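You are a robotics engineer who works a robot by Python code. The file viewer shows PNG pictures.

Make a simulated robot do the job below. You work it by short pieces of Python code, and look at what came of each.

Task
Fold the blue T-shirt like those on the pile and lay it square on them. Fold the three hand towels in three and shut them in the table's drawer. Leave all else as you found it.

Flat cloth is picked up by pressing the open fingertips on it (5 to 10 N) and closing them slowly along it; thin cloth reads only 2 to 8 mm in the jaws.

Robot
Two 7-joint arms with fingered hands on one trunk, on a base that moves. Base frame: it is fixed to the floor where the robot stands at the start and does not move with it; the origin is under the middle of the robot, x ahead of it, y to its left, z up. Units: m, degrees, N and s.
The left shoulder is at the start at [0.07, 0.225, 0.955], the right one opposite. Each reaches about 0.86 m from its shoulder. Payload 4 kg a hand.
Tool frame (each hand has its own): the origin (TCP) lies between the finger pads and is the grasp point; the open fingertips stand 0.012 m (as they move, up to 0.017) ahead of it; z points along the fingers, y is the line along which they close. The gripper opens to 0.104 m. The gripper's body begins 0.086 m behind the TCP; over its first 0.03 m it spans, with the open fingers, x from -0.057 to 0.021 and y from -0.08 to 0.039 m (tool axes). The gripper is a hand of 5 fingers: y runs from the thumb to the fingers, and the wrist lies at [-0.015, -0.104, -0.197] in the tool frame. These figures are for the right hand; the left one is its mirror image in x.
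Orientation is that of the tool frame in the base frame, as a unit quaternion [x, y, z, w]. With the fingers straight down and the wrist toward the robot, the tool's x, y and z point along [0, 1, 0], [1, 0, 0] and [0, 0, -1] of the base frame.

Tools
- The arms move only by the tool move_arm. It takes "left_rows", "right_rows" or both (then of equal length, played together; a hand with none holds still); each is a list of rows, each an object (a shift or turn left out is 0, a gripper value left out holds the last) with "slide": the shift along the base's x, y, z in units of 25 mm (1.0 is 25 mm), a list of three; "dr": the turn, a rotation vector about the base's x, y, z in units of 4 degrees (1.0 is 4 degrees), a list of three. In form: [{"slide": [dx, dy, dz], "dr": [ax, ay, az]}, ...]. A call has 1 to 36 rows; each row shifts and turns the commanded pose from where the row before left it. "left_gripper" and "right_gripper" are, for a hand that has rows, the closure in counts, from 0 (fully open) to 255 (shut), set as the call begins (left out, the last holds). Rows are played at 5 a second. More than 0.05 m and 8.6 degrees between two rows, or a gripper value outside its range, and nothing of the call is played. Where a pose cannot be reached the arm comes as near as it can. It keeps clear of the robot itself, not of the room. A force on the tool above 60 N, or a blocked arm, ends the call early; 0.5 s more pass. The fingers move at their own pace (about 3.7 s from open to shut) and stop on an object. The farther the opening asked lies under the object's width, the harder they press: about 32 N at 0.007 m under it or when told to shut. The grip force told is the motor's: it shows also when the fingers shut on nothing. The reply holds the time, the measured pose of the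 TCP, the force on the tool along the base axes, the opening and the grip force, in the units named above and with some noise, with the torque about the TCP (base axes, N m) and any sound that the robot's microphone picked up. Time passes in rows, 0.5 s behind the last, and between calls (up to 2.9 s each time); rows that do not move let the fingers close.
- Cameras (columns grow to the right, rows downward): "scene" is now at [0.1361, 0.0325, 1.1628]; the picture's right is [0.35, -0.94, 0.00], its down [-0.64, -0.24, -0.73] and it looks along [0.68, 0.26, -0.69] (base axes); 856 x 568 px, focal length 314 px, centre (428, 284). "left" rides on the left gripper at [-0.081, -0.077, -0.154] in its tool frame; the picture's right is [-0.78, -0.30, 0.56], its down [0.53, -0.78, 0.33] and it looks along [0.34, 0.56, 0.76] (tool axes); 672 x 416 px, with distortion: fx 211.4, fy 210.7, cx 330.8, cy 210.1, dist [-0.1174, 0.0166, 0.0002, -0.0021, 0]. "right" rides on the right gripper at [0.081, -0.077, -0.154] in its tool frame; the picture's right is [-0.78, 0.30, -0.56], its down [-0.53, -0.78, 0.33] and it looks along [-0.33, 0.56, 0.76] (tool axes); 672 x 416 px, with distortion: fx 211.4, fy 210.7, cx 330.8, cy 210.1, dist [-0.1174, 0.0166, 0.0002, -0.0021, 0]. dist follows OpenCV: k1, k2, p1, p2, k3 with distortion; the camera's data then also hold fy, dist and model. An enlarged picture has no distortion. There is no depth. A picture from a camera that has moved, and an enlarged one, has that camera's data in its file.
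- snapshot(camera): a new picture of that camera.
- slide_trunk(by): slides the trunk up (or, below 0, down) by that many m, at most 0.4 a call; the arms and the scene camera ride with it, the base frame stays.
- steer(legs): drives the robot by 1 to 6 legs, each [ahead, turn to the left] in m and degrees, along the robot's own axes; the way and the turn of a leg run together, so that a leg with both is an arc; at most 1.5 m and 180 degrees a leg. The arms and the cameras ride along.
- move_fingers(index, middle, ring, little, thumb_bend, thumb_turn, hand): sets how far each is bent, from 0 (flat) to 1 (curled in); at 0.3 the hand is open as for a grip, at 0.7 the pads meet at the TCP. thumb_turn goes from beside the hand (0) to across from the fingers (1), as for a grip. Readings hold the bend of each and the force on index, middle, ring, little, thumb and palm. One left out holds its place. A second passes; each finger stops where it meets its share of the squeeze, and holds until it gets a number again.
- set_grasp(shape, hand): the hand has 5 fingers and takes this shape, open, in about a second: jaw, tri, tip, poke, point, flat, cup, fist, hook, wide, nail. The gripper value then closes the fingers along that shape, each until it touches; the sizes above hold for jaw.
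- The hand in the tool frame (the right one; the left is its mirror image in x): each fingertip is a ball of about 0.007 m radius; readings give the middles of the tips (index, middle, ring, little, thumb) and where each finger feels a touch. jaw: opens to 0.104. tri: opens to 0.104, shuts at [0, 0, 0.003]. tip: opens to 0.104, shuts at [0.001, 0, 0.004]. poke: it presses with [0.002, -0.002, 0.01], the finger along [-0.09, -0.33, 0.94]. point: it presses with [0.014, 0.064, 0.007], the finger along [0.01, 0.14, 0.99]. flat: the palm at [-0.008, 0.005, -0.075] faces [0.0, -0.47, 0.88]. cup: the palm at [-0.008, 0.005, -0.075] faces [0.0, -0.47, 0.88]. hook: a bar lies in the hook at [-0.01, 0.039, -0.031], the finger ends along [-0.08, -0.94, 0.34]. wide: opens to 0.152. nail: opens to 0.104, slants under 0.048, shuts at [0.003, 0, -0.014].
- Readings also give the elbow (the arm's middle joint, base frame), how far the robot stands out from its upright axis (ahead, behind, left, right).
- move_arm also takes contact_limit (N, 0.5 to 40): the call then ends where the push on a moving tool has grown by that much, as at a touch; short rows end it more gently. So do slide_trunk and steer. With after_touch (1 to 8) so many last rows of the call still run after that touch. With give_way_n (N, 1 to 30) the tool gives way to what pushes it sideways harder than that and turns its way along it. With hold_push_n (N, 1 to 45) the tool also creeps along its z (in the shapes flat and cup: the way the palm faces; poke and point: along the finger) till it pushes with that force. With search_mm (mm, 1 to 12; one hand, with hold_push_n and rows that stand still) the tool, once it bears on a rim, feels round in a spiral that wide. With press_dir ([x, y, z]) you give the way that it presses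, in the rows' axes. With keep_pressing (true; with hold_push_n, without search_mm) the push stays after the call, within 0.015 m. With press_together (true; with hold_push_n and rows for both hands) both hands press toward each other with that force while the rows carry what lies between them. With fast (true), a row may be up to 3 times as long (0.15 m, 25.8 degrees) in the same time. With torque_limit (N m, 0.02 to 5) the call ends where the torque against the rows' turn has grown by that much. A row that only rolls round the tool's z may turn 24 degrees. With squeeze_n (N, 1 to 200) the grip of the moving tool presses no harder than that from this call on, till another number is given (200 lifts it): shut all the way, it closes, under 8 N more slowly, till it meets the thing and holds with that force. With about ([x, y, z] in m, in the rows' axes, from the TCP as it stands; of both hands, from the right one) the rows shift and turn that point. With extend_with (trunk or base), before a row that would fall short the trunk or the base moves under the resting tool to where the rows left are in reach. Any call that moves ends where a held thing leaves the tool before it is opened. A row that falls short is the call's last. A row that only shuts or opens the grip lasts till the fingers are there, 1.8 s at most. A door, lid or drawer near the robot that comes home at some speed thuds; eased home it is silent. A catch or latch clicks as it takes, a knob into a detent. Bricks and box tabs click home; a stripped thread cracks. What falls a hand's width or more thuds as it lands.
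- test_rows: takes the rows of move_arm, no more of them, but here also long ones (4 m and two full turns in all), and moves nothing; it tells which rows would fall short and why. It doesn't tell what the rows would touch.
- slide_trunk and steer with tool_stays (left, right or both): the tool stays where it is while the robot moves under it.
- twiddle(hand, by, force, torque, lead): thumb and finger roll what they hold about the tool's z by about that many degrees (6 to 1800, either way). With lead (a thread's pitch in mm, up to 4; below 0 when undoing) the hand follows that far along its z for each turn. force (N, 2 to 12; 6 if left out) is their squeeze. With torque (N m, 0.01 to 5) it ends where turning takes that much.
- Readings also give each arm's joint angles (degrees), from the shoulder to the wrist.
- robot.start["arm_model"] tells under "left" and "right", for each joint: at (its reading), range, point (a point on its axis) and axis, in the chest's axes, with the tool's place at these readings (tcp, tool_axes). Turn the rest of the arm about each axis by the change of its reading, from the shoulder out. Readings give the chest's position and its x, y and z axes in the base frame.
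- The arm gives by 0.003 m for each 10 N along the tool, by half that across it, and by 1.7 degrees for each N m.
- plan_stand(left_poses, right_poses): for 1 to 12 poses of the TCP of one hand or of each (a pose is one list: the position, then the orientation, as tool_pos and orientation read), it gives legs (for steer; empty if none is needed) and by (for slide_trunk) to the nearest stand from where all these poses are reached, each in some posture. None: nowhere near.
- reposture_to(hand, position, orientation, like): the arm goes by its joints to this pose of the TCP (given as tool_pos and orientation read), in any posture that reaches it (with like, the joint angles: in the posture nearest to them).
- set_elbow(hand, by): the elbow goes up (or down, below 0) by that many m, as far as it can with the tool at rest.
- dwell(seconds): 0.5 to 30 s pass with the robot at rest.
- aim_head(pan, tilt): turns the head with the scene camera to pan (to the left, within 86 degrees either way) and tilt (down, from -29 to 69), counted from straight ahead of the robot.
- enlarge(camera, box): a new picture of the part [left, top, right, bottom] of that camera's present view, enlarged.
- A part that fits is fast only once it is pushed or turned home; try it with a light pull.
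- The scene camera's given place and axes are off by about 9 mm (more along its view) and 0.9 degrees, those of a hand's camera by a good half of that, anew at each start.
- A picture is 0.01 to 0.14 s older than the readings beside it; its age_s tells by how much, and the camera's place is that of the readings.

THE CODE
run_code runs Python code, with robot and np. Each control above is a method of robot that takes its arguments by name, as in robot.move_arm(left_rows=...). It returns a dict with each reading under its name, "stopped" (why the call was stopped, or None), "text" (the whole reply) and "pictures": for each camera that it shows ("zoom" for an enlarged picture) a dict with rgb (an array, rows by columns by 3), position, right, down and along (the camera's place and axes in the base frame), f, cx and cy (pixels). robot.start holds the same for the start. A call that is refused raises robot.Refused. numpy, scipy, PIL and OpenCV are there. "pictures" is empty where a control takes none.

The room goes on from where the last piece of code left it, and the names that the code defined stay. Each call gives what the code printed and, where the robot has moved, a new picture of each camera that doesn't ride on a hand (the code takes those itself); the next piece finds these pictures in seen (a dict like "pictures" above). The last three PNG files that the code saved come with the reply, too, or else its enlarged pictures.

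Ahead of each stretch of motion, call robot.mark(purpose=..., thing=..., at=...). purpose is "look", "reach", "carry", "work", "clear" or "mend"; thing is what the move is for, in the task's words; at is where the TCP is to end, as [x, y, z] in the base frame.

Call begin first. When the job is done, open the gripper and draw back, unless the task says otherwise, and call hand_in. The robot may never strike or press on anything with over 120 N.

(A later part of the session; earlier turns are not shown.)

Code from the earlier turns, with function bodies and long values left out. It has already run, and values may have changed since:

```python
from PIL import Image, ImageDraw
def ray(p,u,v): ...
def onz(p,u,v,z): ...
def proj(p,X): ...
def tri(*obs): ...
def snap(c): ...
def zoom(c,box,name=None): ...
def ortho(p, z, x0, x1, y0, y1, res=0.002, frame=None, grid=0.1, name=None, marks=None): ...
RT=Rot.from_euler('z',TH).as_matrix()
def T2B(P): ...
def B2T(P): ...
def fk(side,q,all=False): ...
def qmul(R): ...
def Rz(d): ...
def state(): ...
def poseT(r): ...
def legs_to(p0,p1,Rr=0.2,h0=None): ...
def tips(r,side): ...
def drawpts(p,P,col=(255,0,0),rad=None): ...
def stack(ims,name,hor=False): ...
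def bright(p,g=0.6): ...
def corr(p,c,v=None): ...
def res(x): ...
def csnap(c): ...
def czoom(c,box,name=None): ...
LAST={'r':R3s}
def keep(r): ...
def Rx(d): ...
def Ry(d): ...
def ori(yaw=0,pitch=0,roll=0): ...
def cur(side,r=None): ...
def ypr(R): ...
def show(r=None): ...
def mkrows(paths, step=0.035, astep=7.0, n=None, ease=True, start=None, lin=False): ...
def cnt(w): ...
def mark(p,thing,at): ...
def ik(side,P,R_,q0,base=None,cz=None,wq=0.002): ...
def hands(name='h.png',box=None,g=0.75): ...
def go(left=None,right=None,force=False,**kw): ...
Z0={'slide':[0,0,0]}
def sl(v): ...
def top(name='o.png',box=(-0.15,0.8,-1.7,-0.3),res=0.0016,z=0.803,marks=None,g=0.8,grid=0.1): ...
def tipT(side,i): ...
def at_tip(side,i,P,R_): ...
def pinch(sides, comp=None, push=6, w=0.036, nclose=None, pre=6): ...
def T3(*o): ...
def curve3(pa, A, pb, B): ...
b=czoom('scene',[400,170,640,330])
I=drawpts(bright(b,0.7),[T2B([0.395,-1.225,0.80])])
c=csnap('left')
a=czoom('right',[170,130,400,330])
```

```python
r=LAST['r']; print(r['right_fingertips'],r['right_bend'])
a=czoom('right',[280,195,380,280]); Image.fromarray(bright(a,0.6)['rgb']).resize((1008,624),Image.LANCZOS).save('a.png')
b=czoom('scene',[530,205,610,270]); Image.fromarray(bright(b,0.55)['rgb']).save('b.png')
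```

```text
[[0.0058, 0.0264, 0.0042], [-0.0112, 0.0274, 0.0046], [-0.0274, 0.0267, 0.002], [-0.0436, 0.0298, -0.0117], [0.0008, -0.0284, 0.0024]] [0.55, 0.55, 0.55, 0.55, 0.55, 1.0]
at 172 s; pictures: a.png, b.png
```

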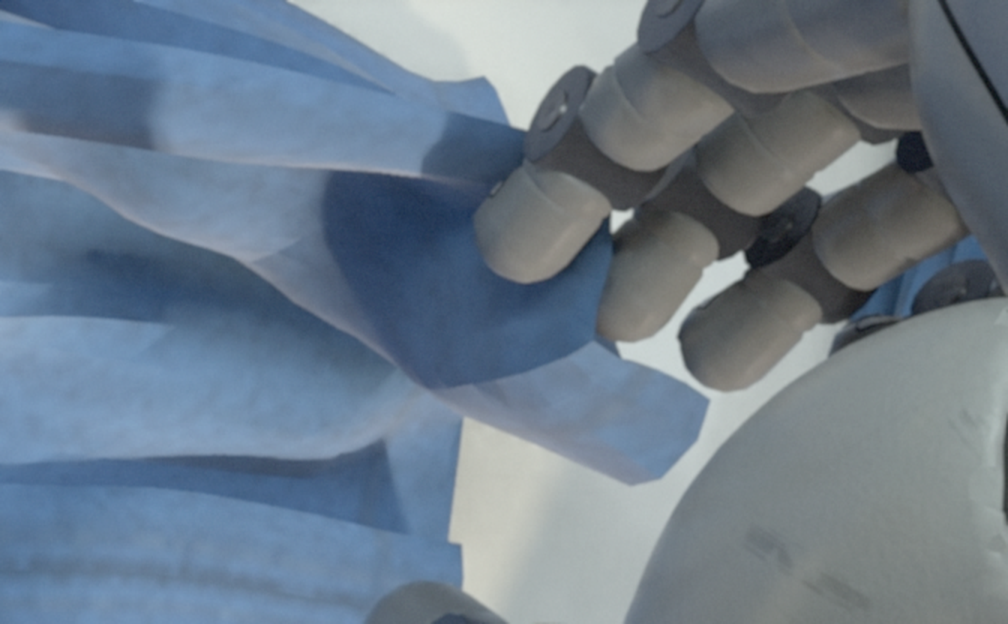

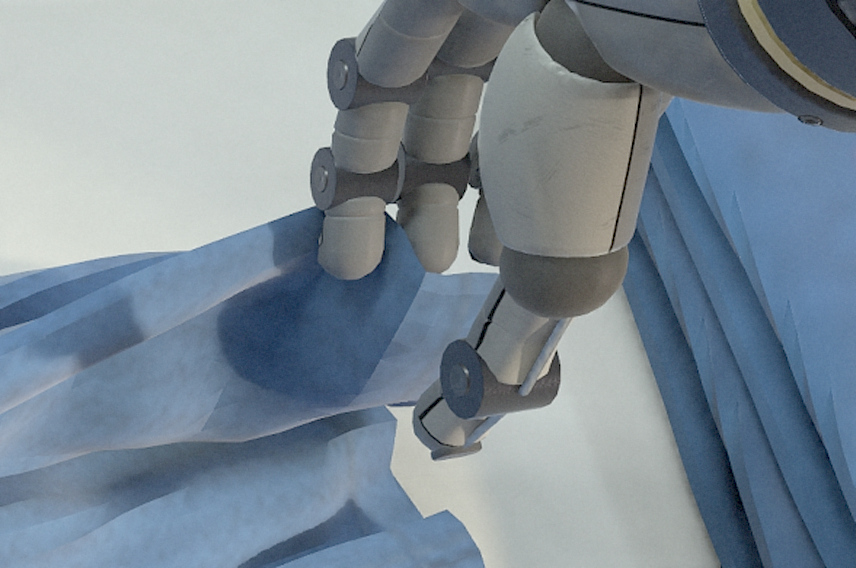

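```python
for z in(0.803,0.815,0.83): print(B2T(onz(a,485/1.5,78/1.5,z)).round(3))
mark('clear','blue T-shirt',[0.32,-1.24,0.893])
r=keep(robot.move_fingers(index=0.68,middle=0.36,hand='right')); show(); print(r['right_fingertips'])
a=czoom('right',[200,150,400,320]); Image.fromarray(bright(a,0.8)['rgb']).save('a.png')
b=czoom('scene',[480,205,620,298]); Image.fromarray(bright(b,0.6)['rgb']).save('b.png')
```

```text
[ 0.403 -1.248  0.803]
[ 0.396 -1.243  0.815]
[ 0.388 -1.238  0.83 ]
t 172.9 stopped: None | base [-0.204 -0.96   0.2  ] chest z 1.1864
  left [ 0.2166 -0.7337  0.8629] ypr [0.1 0.  0. ] F [ 2.  -1.2  1.1] w 0.0 g 32.0 ff [0.0, 0.1, 0.0, 0.0, 0.0, 0.0] q [51.1, 67.4, -77.2, 136.5, 27.1, -73.0, 76.1] elb [-0.02 -0.44  1.1 ]
  right [ 0.3202 -1.2396  0.8927] ypr [ 0.3  8.  -0. ] F [1.6 1.3 0. ] w 0.0238 g 0.1 ff [0.1, 0.0, 0.0, 0.0, 0.0, 0.0] q [45.6, 58.1, -49.9, 112.2, 49.6, -77.5, 45.1] elb [ 0.01 -1.46  1.06]
[[0.0055, 0.01, 0.0043], [-0.011, 0.0505, 0.0038], [-0.0274, 0.0267, 0.002], [-0.0436, 0.0298, -0.0117], [0.0008, -0.0284, 0.0024]]
at 173 s; pictures: scene, a.png, b.png
```

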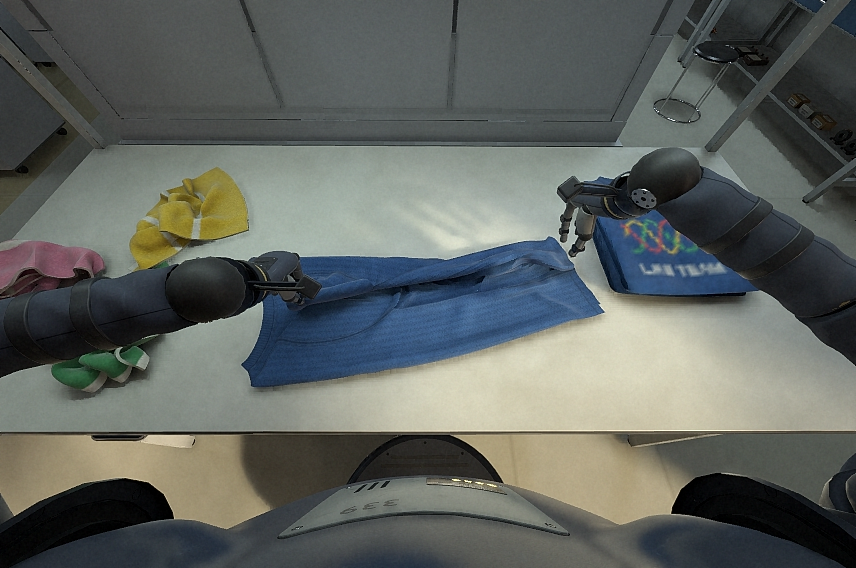

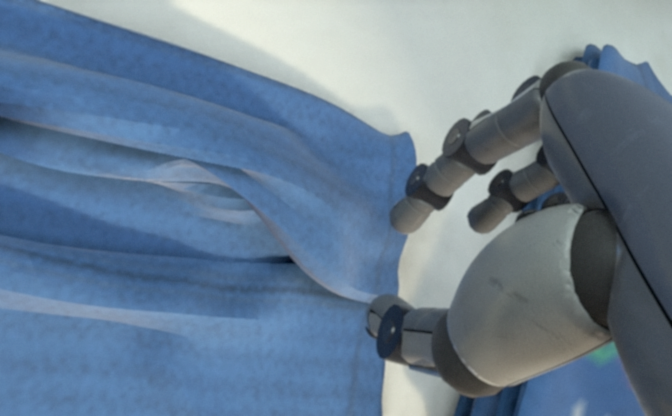

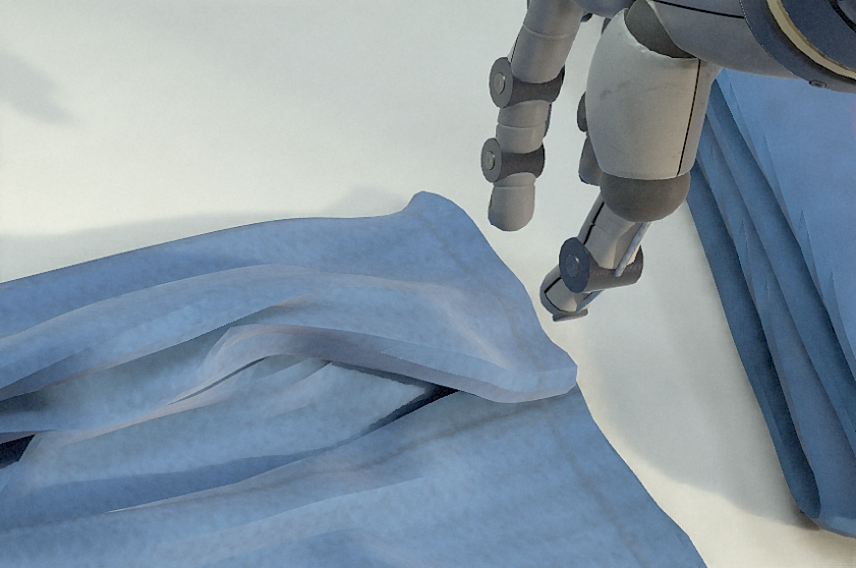

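```python
mark('mend','blue T-shirt',[0.095,-1.245,0.82])
O=ori(8,20)
r=go(right=[([0.24,-1.265,0.875],O),([0.215,-1.272,0.828],O)],rg=cnt(0.03),step=0.02,quiet=True)
r=keep(robot.move_arm(right_rows=[Z0]*7,hold_push_n=8,press_dir=[0,0,-1])); print(B2T(tips(r,'right')).round(4),r['right_contact_force'])
n=12
r=keep(robot.move_arm(right_rows=[dict(sl([-0.115/n,0.035/n,0]),dr=[0,0,-8/4/n])]*n,hold_push_n=8,press_dir=[0,0,-1])); show()
top('o2.png',box=(-0.02,0.55,-1.4,-0.5),res=0.001,z=0.808)
b=czoom('scene',[460,215,620,321]); Image.fromarray(bright(b,0.65)['rgb']).save('b.png')
```

```text
[[ 0.2338 -1.2642  0.8107]
 [ 0.2355 -1.2807  0.8111]
 [ 0.2393 -1.2971  0.8131]
 [ 0.248  -1.3116  0.8246]
 [ 0.1919 -1.2761  0.8273]] [0.8, -1.5, 6.1]
t 180.3 stopped: None | base [-0.204 -0.96   0.2  ] chest z 1.1864
  left [ 0.2164 -0.7336  0.8629] ypr [0.1 0.  0. ] F [ 1.5 -0.4  0.9] w 0.0 g 32.5 ff [0.1, 0.0, 0.0, 0.0, 0.1, 0.0] q [51.1, 67.4, -77.2, 136.5, 27.1, -73.0, 76.1] elb [-0.02 -0.44  1.1 ]
  right [ 0.1012 -1.2365  0.822 ] ypr [-0.1 19.7  0. ] F [ 3.5 -2.1  7.1] w 0.0297 g 0.1 ff [0.0, 0.0, 0.1, 0.0, 0.0, 0.0] q [21.2, 79.1, -54.6, 140.4, 41.4, -70.3, 65.5] elb [-0.09 -1.51  1.12]
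   ["right joints allow a turn about the tool's z of: [100.0, -240.0]"]
at 180 s; pictures: scene, o2.png, b.png
```

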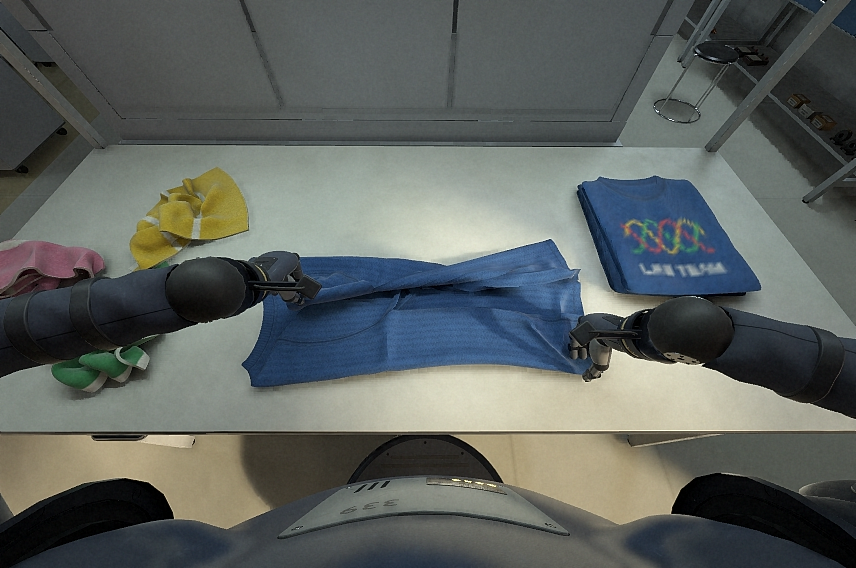

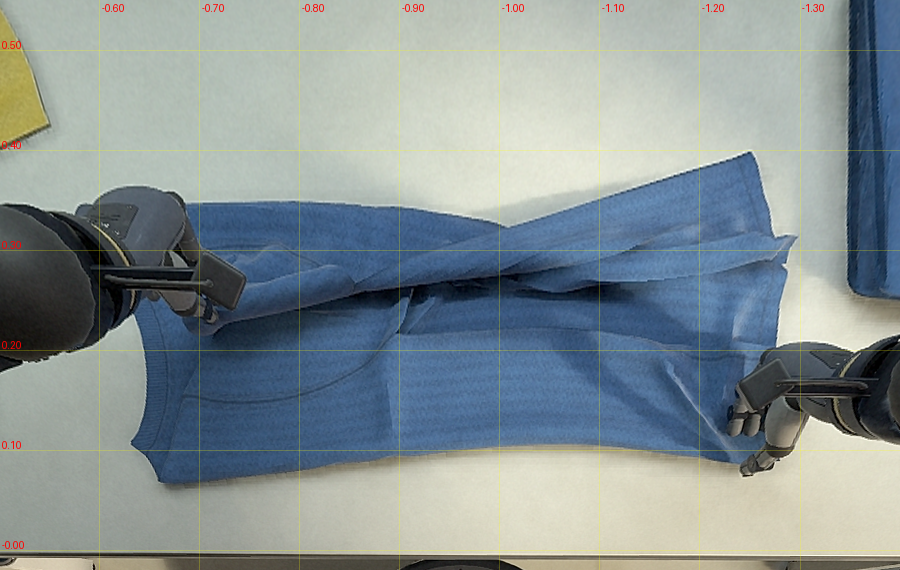

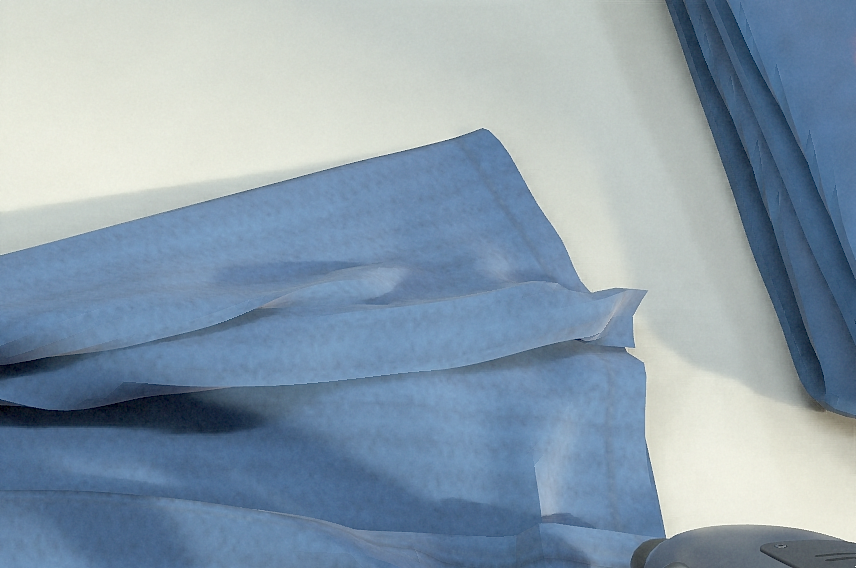

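```python
mark('reach','blue T-shirt',[0.37,-1.22,0.87])
r=go(right=[([0.103,-1.24,0.848],ori(0,30)),([0.15,-1.238,0.875],ori(0,26)),([0.385,-1.225,0.885],ori(10,0))],step=0.03)
top('o2.png',box=(-0.02,0.55,-1.4,-0.5),res=0.001,z=0.808)
a=czoom('right',[170,170,420,400]); Image.fromarray(a['rgb']).resize((1008,624),Image.LANCZOS).save('a.png')
```

```text
t 183.5 stopped: None | base [-0.204 -0.96   0.2  ] chest z 1.1864
  left [ 0.2167 -0.7337  0.8629] ypr [0.1 0.  0. ] F [ 1.1 -1.6  0.7] w 0.0 g 32.3 ff [0.0, 0.0, 0.0, 0.1, 0.1, 0.0] q [51.1, 67.4, -77.2, 136.5, 27.1, -73.0, 76.1] elb [-0.02 -0.44  1.1 ]
  right [ 0.3838 -1.2261  0.8825] ypr [ 9.6  0.6 -0.2] F [1.2 0.4 1. ] w 0.0308 g 0.1 ff [0.1, 0.1, 0.0, 0.0, 0.1, 0.0] q [45.4, 51.6, -48.5, 101.8, 46.8, -66.7, 31.3] elb [ 0.03 -1.43  1.04]
   ["right joints allow a turn about the tool's z of: [150.0, -180.0]"]
at 184 s; pictures: scene, o2.png, a.png
```

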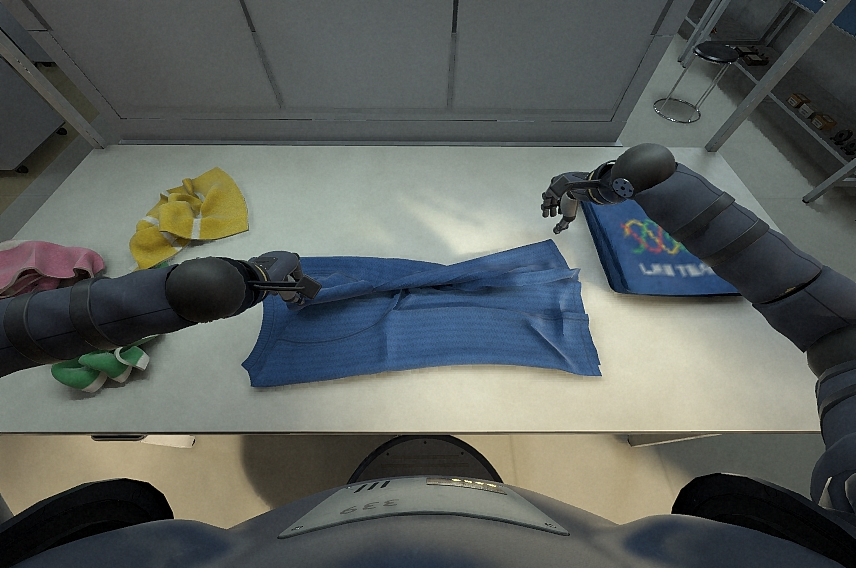

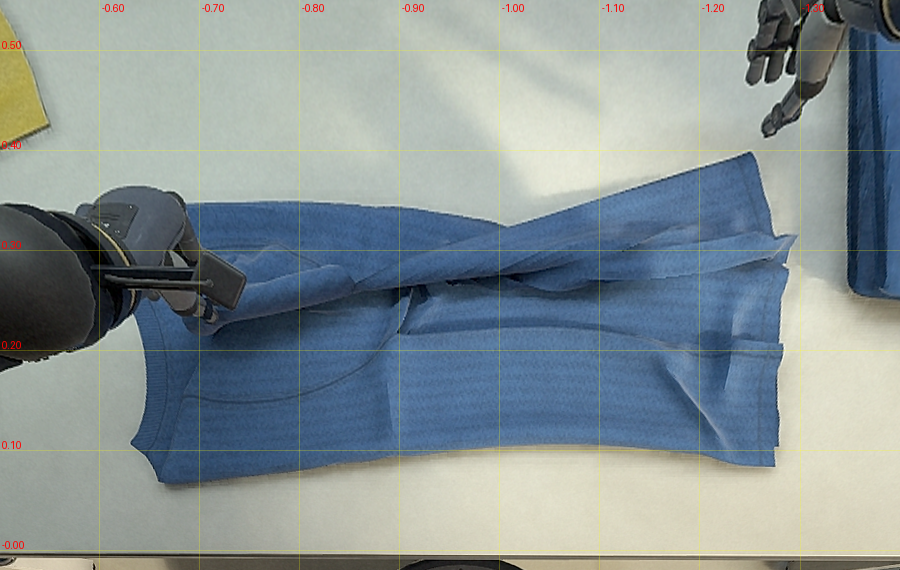

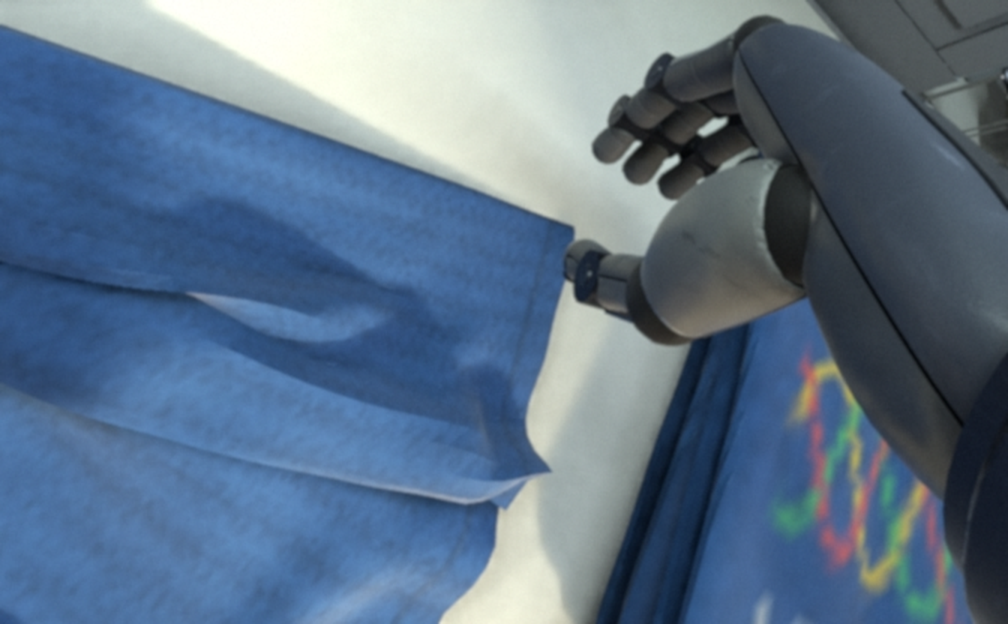

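```python
for u,v in [(572,229),(300,130),(555,310)]: print(B2T(onz(a,u/1.5,v/1.5,0.805)).round(4))
def pinch2(sides,comp=None,push=5,w=0.046,wend=0.007,sq=20,pre=6,lift=0.008):
    if pre:
        r=keep(robot.move_arm(**{s+'_rows':[Z0]*pre for s in sides},hold_push_n=push))
        print('pressed',[(s,B2T(tips(r,s))[[0,1,4],2].round(4),r[s+'_contact_force'][2]) for s in sides],r['stopped'])
    n=int(np.ceil((w-wend)/0.028/0.2))+1
    kw={}
    for s in sides:
        c=np.array(comp[s],float)/n if comp and s in comp else np.zeros(3)
        kw[s+'_rows']=[sl(c)]*n+[Z0]*2; kw[s+'_gripper']=cnt(wend)
    r=keep(robot.move_arm(**kw,hold_push_n=push,squeeze_n=8))
    print('gathered',[(s,r[s+'_width'],r[s+'_grip_force'],cur(s)[0].round(4),np.array(r[s+'_fingertips'])[[0,1,4],1]) for s in sides])
    kw={}
    for s in sides:
        kw[s+'_rows']=[sl([0,0,lift/2])]*2+[Z0]*3; kw[s+'_gripper']=255
    r=keep(robot.move_arm(**kw,squeeze_n=sq)); show()
    print([(s,np.array(r[s+'_fingertips'])[[0,1,4]].tolist()) for s in sides]); return r
O=ori(15)
Pc=np.array([0.353,-1.236])
mark('reach','blue T-shirt',[*Pc,0.813])
r=go(right=[([*Pc,0.85],O),([*Pc,0.819],O)],rg=cnt(0.046),step=0.015,quiet=True)
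print(B2T(tips(r,'right')).round(4))
a=czoom('right',[220,190,400,320]); Image.fromarray(a['rgb']).save('a.png')
```

```text
[ 0.3956 -1.2499  0.805 ]
[ 0.3525 -1.1203  0.805 ]
[ 0.3571 -1.2633  0.805 ]
[[ 0.3801 -1.2215  0.8147]
 [ 0.3839 -1.2375  0.8145]
 [ 0.3884 -1.2535  0.8175]
 [ 0.3954 -1.2681  0.8309]
 [ 0.3236 -1.2444  0.8154]]
at 185 s; pictures: scene, a.png
```

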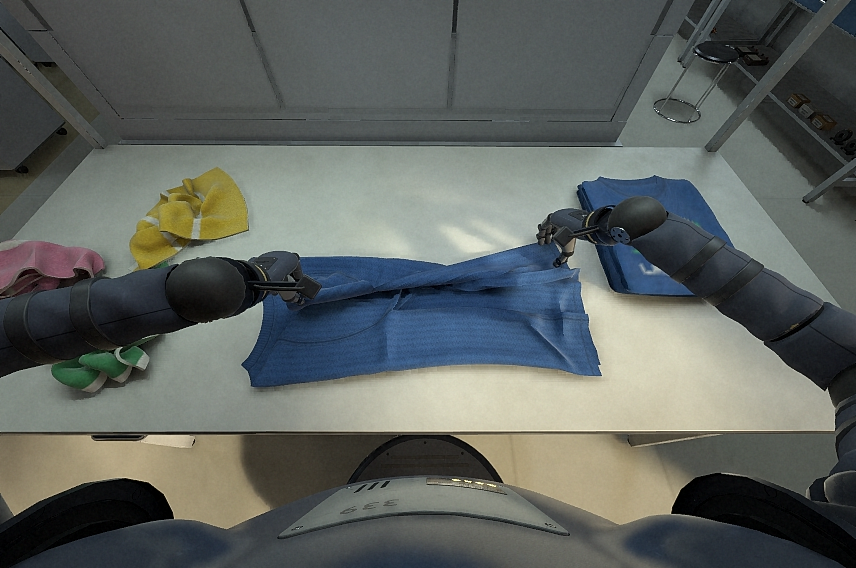

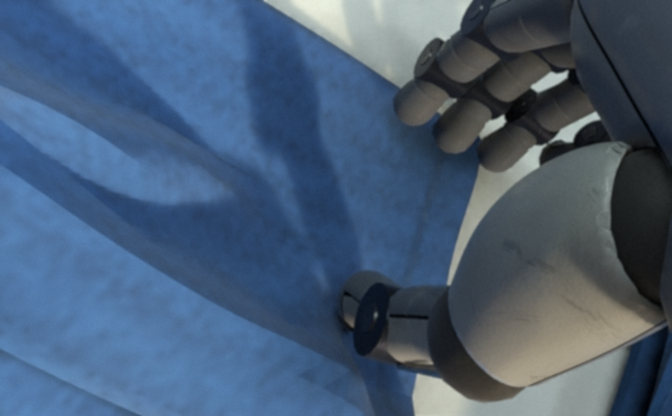

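```python
mark('mend','blue T-shirt',[0.425,-1.228,0.815])
idx=B2T(tips(LAST['r'],'right'))[0]
r=go(right=[at_tip('right',0,[idx[0],idx[1],0.812],ori(15,12))],astep=5,quiet=True)
r=keep(robot.move_arm(right_rows=[Z0]*4,hold_push_n=5,press_dir=[0,0,-1])); print(B2T(tips(r,'right')).round(4),r['right_contact_force'])
n=10
r=keep(robot.move_arm(right_rows=[dict(sl([0.072/n,0.002/n,0]),dr=[0,0,-10/4/n])]*n,hold_push_n=5,press_dir=[0,0,-1])); show();print(B2T(tips(r,'right')).round(4))
top('o2.png',box=(-0.02,0.55,-1.4,-0.5),res=0.001,z=0.808)
a=czoom('right',[200,190,410,350]); Image.fromarray(a['rgb']).save('a.png')
```

```text
[[ 0.3797 -1.2217  0.8093]
 [ 0.3835 -1.2376  0.8091]
 [ 0.3888 -1.2534  0.8119]
 [ 0.3983 -1.2673  0.8243]
 [ 0.3247 -1.2446  0.8222]] [3.3, 0.1, 2.8]
t 190.2 stopped: None | base [-0.204 -0.96   0.2  ] chest z 1.1864
  left [ 0.2162 -0.7335  0.863 ] ypr [0.1 0.  0. ] F [ 1.  -2.3  0.4] w 0.0 g 32.2 ff [0.1, 0.0, 0.0, 0.1, 0.1, 0.1] q [51.1, 67.4, -77.2, 136.5, 27.1, -73.0, 76.1] elb [-0.02 -0.44  1.1 ]
  right [ 0.4269 -1.2325  0.8172] ypr [ 5.3 11.4  0.2] F [-1.7 -0.4  4.6] w 0.0459 g 0.0 ff [3.6, 0.0, 0.0, 0.1, 0.1, 0.1] q [50.5, 39.0, -52.0, 77.3, 48.9, -69.1, 23.9] elb [ 0.08 -1.38  1.03]
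   ["right joints allow a turn about the tool's z of: [110.0, -70.0]"]
[[ 0.4539 -1.2238  0.8072]
 [ 0.4554 -1.2403  0.8072]
 [ 0.4578 -1.2567  0.81  ]
 [ 0.4648 -1.2721  0.8225]
 [ 0.3962 -1.2368  0.82  ]]
at 190 s; pictures: scene, o2.png, a.png
```

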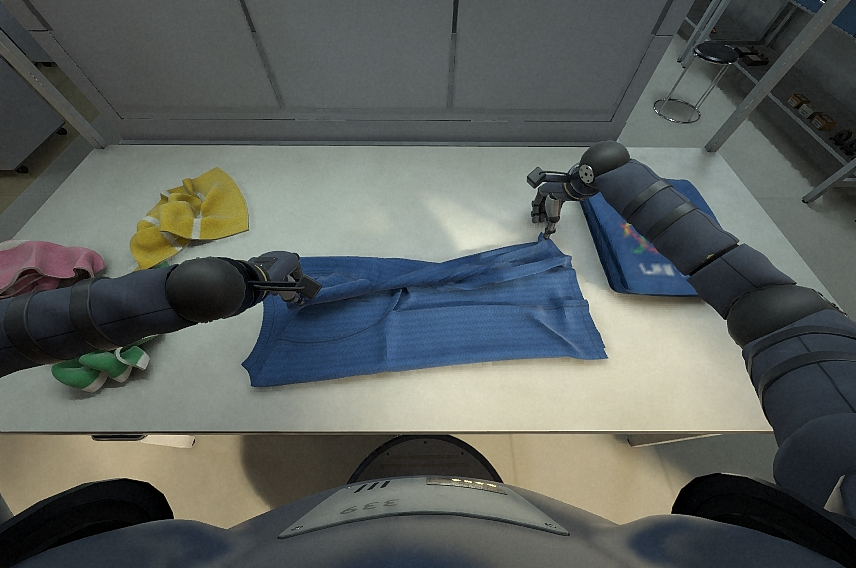

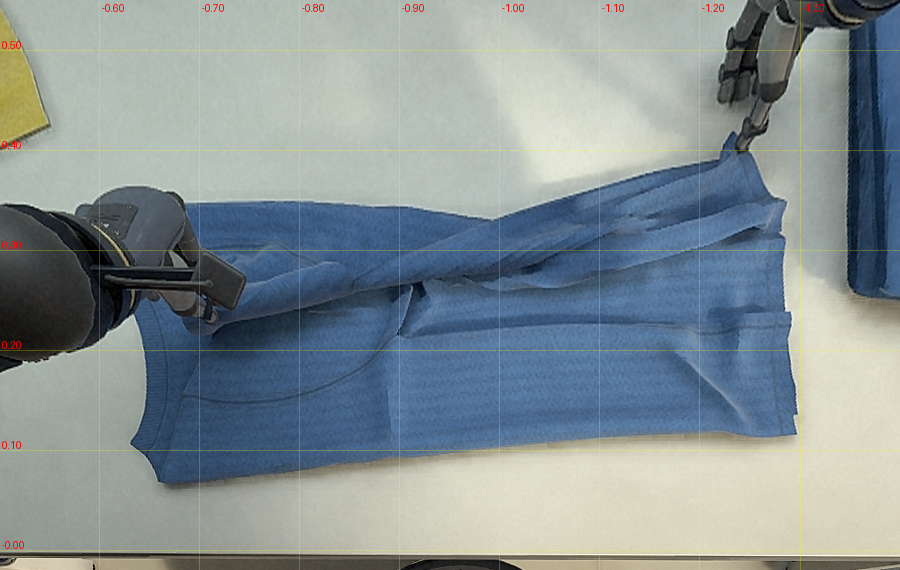

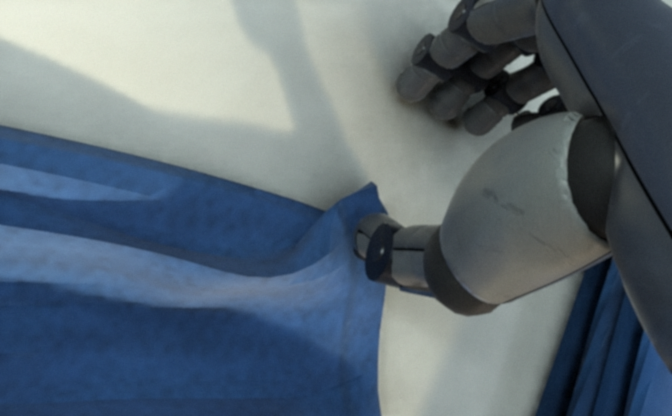

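```python
mark('mend','blue T-shirt',[0.41,-1.25,0.885])
r=go(right=[([0.427,-1.233,0.85],ori(5,8)),([0.415,-1.25,0.885],ori(5,0))],step=0.02)
a=czoom('right',[190,220,390,370]); Image.fromarray(bright(a,0.85)['rgb']).resize((1008,624),Image.LANCZOS).save('a.png')
b=czoom('scene',[480,215,600,295]); Image.fromarray(bright(b,0.6)['rgb']).save('b.png')
c=czoom('scene',[360,235,510,335]); Image.fromarray(bright(c,0.6)['rgb']).save('c.png')
```

```text
t 191.9 stopped: None | base [-0.204 -0.96   0.2  ] chest z 1.1864
  left [ 0.2162 -0.7335  0.863 ] ypr [0.1 0.  0. ] F [ 0.6 -1.8  0.6] w 0.0 g 32.6 ff [0.0, 0.0, 0.1, 0.0, 0.0, 0.1] q [51.1, 67.5, -77.2, 136.6, 27.1, -72.9, 76.1] elb [-0.02 -0.44  1.1 ]
  right [ 0.4142 -1.2502  0.8829] ypr [5.  0.4 0. ] F [ 2.3  2.3 -1. ] w 0.0468 g 0.1 ff [0.0, 0.1, 0.2, 0.0, 0.0, 0.0] q [47.0, 49.2, -47.0, 94.4, 46.2, -66.6, 30.1] elb [ 0.04 -1.43  1.04]
   ["right joints allow a turn about the tool's z of: [150.0, -110.0]"]
at 192 s; pictures: scene, a.png, b.png, c.png
```

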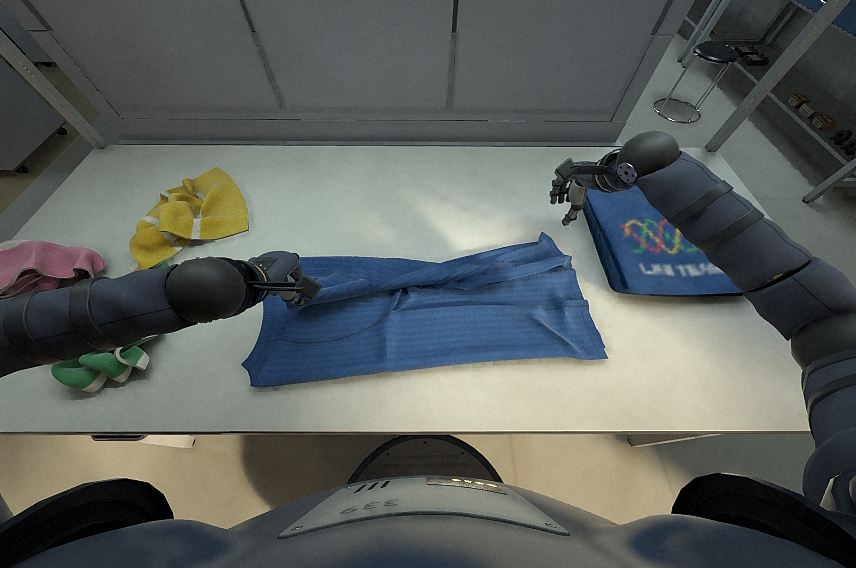

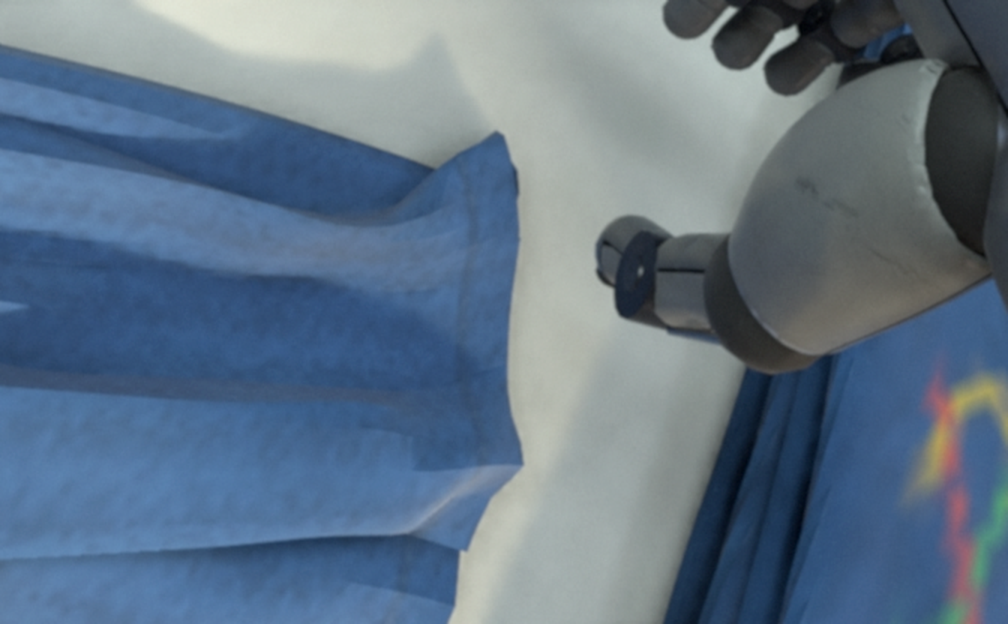

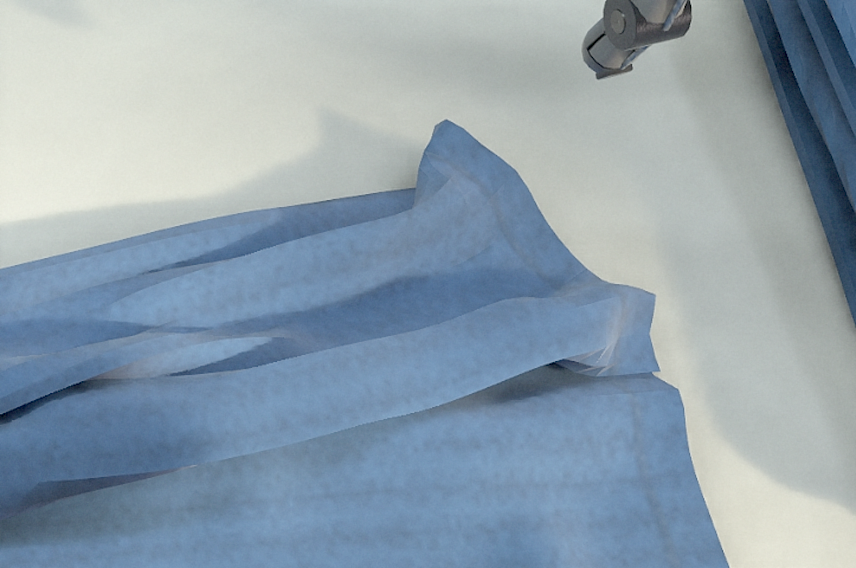

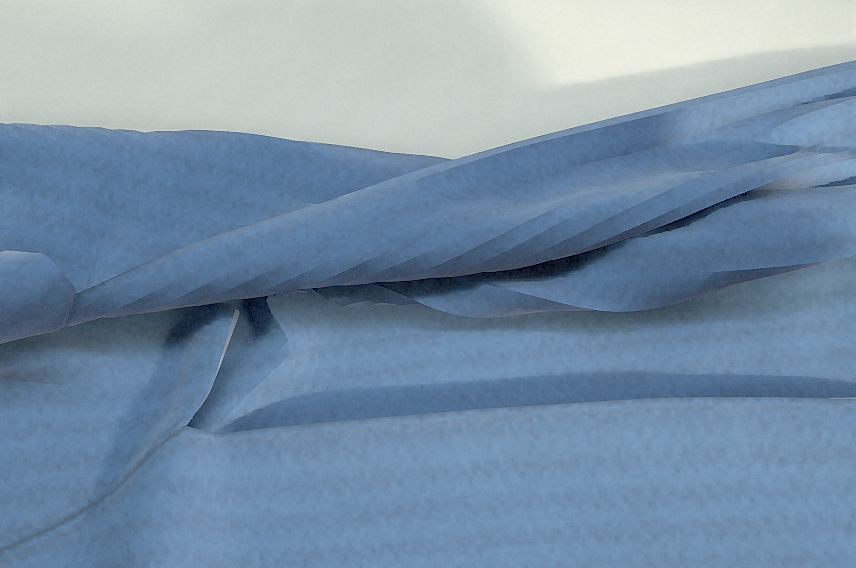

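```python
path=[([0.25,-1.40,0.95],ori(0,-5)),([0.02,-1.50,0.93],ori(0,-20)),([-0.07,-1.50,0.82],ori(0,-45)),([-0.075,-1.47,0.70],ori(0,-60))]
t=go(right=path,test=True)
```

```text
23 rows: every row is in reach
right fingertips at the last pose, as now bent (base frame): [[0.952, -1.014, 0.724], [0.958, -1.03, 0.724], [0.961, -1.046, 0.725], [0.957, -1.065, 0.734], [0.925, -1.031, 0.672]]
at 192 s; pictures: scene
```

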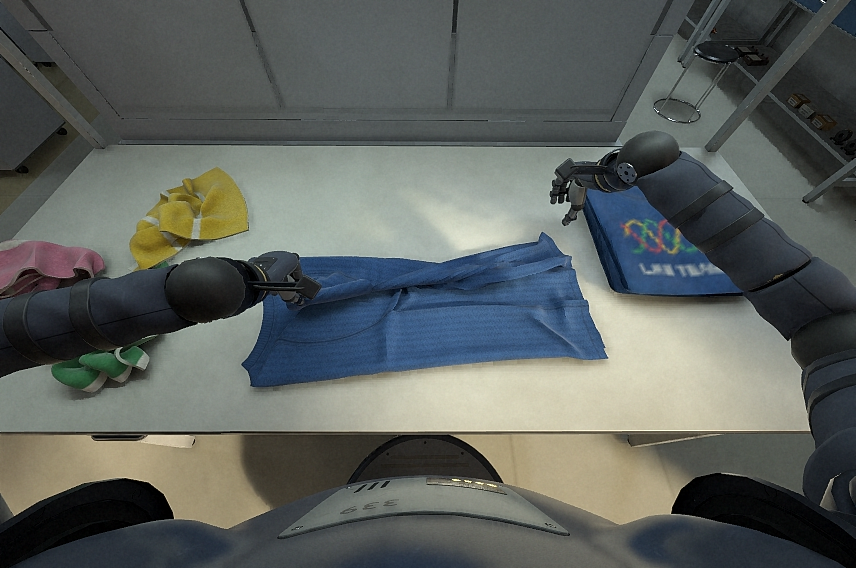

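```python
O=ori(10)
Pc=np.array([0.380,-1.226])
mark('mend','blue T-shirt',[*Pc,0.813])
r=go(right=[([*Pc,0.86],O),([*Pc,0.819],O)],rg=cnt(0.058),step=0.015,quiet=True)
print(B2T(tips(r,'right')).round(4))
r=pinch2(['right'],comp={'right':[0.006,0.001,0]},w=0.058,sq=32)
a=czoom('right',[220,190,400,320]); Image.fromarray(a['rgb']).save('a.png')
```

```text
[[ 0.4147 -1.2146  0.8153]
 [ 0.4177 -1.231   0.815 ]
 [ 0.4207 -1.2464  0.8175]
 [ 0.4265 -1.2619  0.8311]
 [ 0.3443 -1.2317  0.8162]]
pressed [('right', array([0.8089, 0.8086, 0.8098]), 4.9)] None
gathered [('right', 0.0031, 0.8, array([ 0.3858, -1.2246,  0.8127]), array([ 0.006 ,  0.0087, -0.0121]))]
t 200.5 stopped: None | base [-0.204 -0.96   0.2  ] chest z 1.1864
  left [ 0.2165 -0.7335  0.8629] ypr [0.1 0.  0. ] F [ 0.1 -1.6  1. ] w 0.0 g 32.2 ff [0.1, 0.0, 0.0, 0.0, 0.0, 0.0] q [51.1, 67.5, -77.2, 136.6, 27.1, -73.0, 76.1] elb [-0.02 -0.44  1.1 ]
  right [ 0.3862 -1.2245  0.8184] ypr [ 9.8 -0.2 -0.1] F [ 2.3 -0.6 -1.9] w 0.0 g 32.0 ff [0.0, 0.0, 0.0, 0.0, 0.0, 0.0] q [38.8, 48.8, -48.9, 96.8, 41.0, -58.8, 30.6] elb [ 0.02 -1.42  1.02]
   ["right joints allow a turn about the tool's z of: [90.0, -130.0]"]
[('right', [[0.0074, 0.0075, 0.0058], [-0.0124, 0.007, 0.0039], [0.0, -0.0069, 0.0025]])]
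at 201 s; pictures: scene, a.png
```

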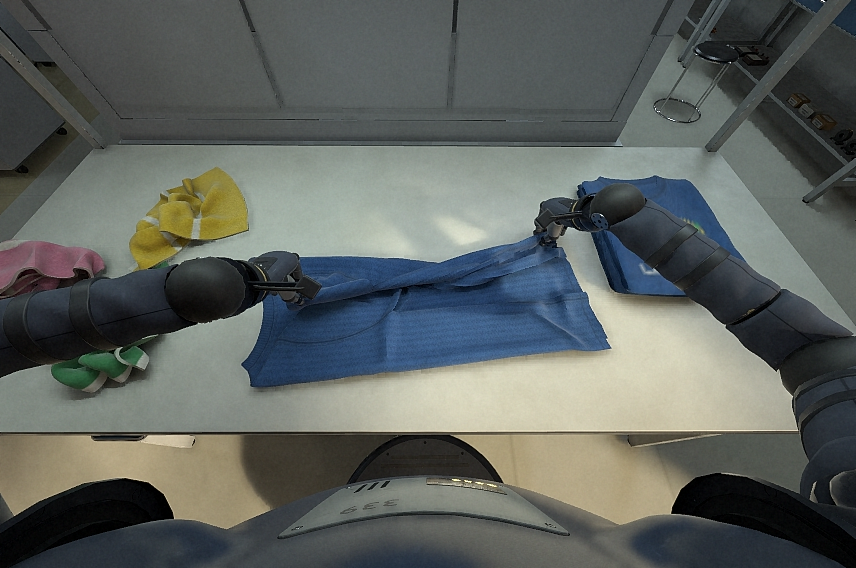

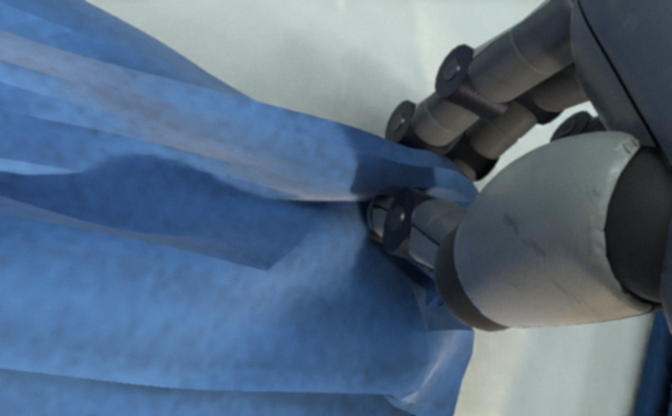

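```python
show()
mark('mend','blue T-shirt',[0.39,-1.224,0.85])
r=keep(robot.move_arm(right_rows=[sl([0.001,0,0.005])]*6+[Z0]*3,contact_limit=14)); show(); print(r['right_fingertips'])
a=czoom('right',[200,190,410,350]); Image.fromarray(a['rgb']).save('a.png')
b=czoom('scene',[480,205,600,285]); Image.fromarray(bright(b,0.6)['rgb']).save('b.png')
```

```text
t 200.5 stopped: None | base [-0.204 -0.96   0.2  ] chest z 1.1864
  left [ 0.2165 -0.7335  0.8629] ypr [0.1 0.  0. ] F [ 0.1 -1.6  1. ] w 0.0 g 32.2 ff [0.1, 0.0, 0.0, 0.0, 0.0, 0.0] q [51.1, 67.5, -77.2, 136.6, 27.1, -73.0, 76.1] elb [-0.02 -0.44  1.1 ]
  right [ 0.3862 -1.2245  0.8184] ypr [ 9.8 -0.2 -0.1] F [ 2.3 -0.6 -1.9] w 0.0 g 32.0 ff [0.0, 0.0, 0.0, 0.0, 0.0, 0.0] q [38.8, 48.8, -48.9, 96.8, 41.0, -58.8, 30.6] elb [ 0.02 -1.42  1.02]
   ["right joints allow a turn about the tool's z of: [90.0, -130.0]"]
t 202.7 stopped: None | base [-0.204 -0.96   0.2  ] chest z 1.1863
  left [ 0.2179 -0.7347  0.8627] ypr [0.1 0.1 0.1] F [ 0.2 -1.6  1. ] w 0.0 g 32.3 ff [0.0, 0.0, 0.0, 0.0, 0.0, 0.0] q [51.1, 67.5, -77.2, 136.6, 27.1, -73.0, 76.1] elb [-0.02 -0.44  1.1 ]
  right [ 0.3919 -1.2287  0.8397] ypr [ 9.7  0.5 -0.3] F [  3.3  -4.6 -13.7] w 0.0 g 31.8 ff [0.0, 0.0, 0.0, 0.1, 0.1, 0.0] q [41.2, 49.0, -48.1, 97.4, 43.2, -62.2, 29.6] elb [ 0.03 -1.42  1.02]
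   ["right joints allow a turn about the tool's z of: [160.0, -140.0]"]
[[0.0073, 0.0079, 0.0066], [-0.0086, 0.0079, 0.0064], [-0.0277, -0.0009, 0.0006], [-0.043, 0.001, -0.0118], [0.0005, -0.0044, 0.0006]]
at 203 s; pictures: scene, a.png, b.png
```

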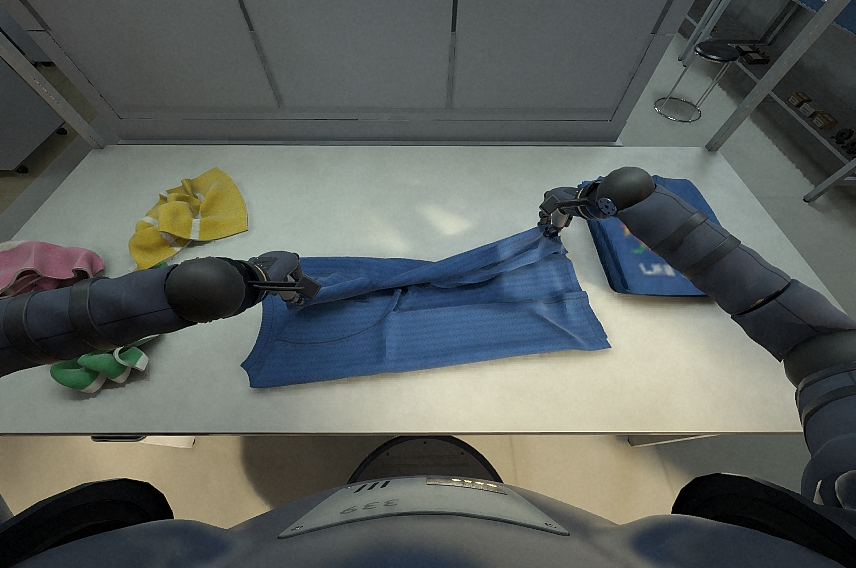

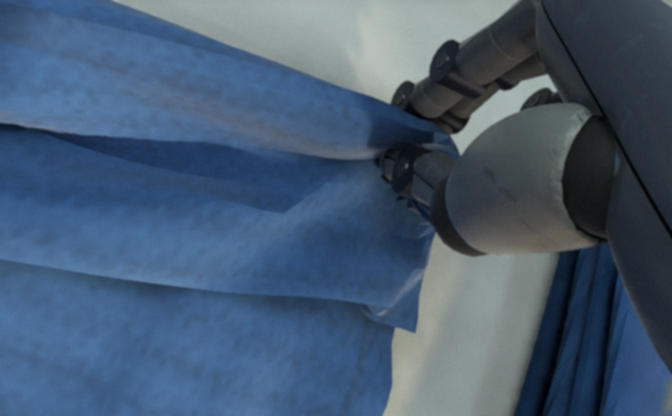

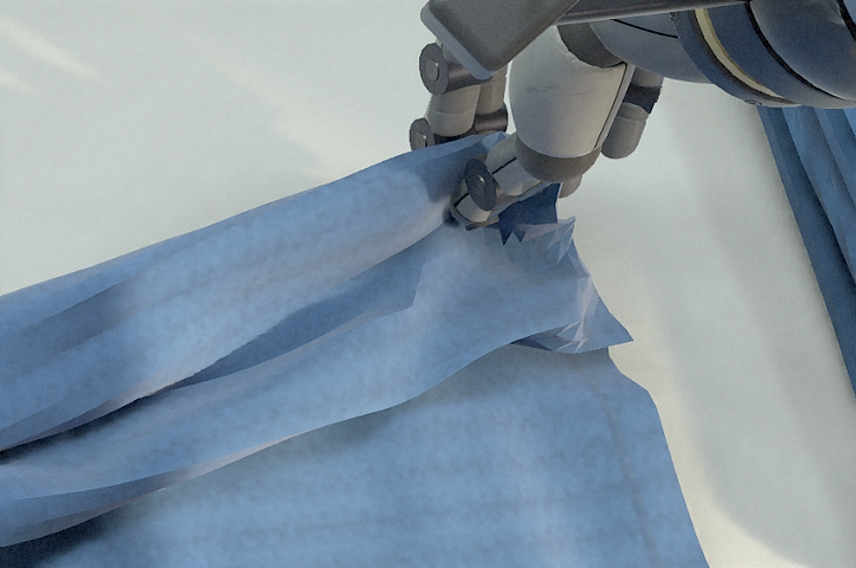

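```python
mark('mend','blue T-shirt',[0.44,-1.235,0.826])
def Fm(side='right'): return (np.array(LAST['r'][side+'_contact_force'])@RT).round(1)
def brief(side='right'):
    r=LAST['r']; print(side,cur(side)[0].round(4),'F',Fm(side),'g',r[side+'_grip_force'],'tips y',np.array(r[side+'_fingertips'])[[0,1,4],1],(r['stopped'] or '')[:40])
O=ori(10,22)
r=keep(robot.move_arm(right_rows=[dict(sl([0.004,-0.0015,-0.0055]),dr=(RT@Rz(10)@np.array([0,22/4/4,0])).tolist())]*4+[Z0]*2)); brief()
for i in range(3):
    r=keep(robot.move_arm(right_rows=[sl([0.005,0,0])]*3+[Z0]*3,contact_limit=14)); brief()
    if np.linalg.norm(Fm())>21 or r['stopped']: break
a=czoom('right',[200,190,410,350]); Image.fromarray(a['rgb']).save('a.png')
b=czoom('scene',[480,205,600,285]); Image.fromarray(bright(b,0.6)['rgb']).save('b.png')
```

```text
right [ 0.4079 -1.2309  0.8272] F [-0.1  1.4  1.1] g 31.8 tips y [ 0.0079  0.0079 -0.0044] 
right [ 0.422  -1.2303  0.8257] F [-4.3  0.   0.2] g 31.9 tips y [ 0.0079  0.0079 -0.0044] 
right [ 0.4312 -1.2314  0.8223] F [-14.3   0.9  -2.7] g 31.7 tips y [ 0.0079  0.0079 -0.0044] 
right [ 0.4418 -1.2319  0.8196] F [-23.8  -0.4  -3.1] g 31.5 tips y [ 0.0074  0.0061 -0.0066]
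at 208 s; pictures: scene, a.png, b.png
```

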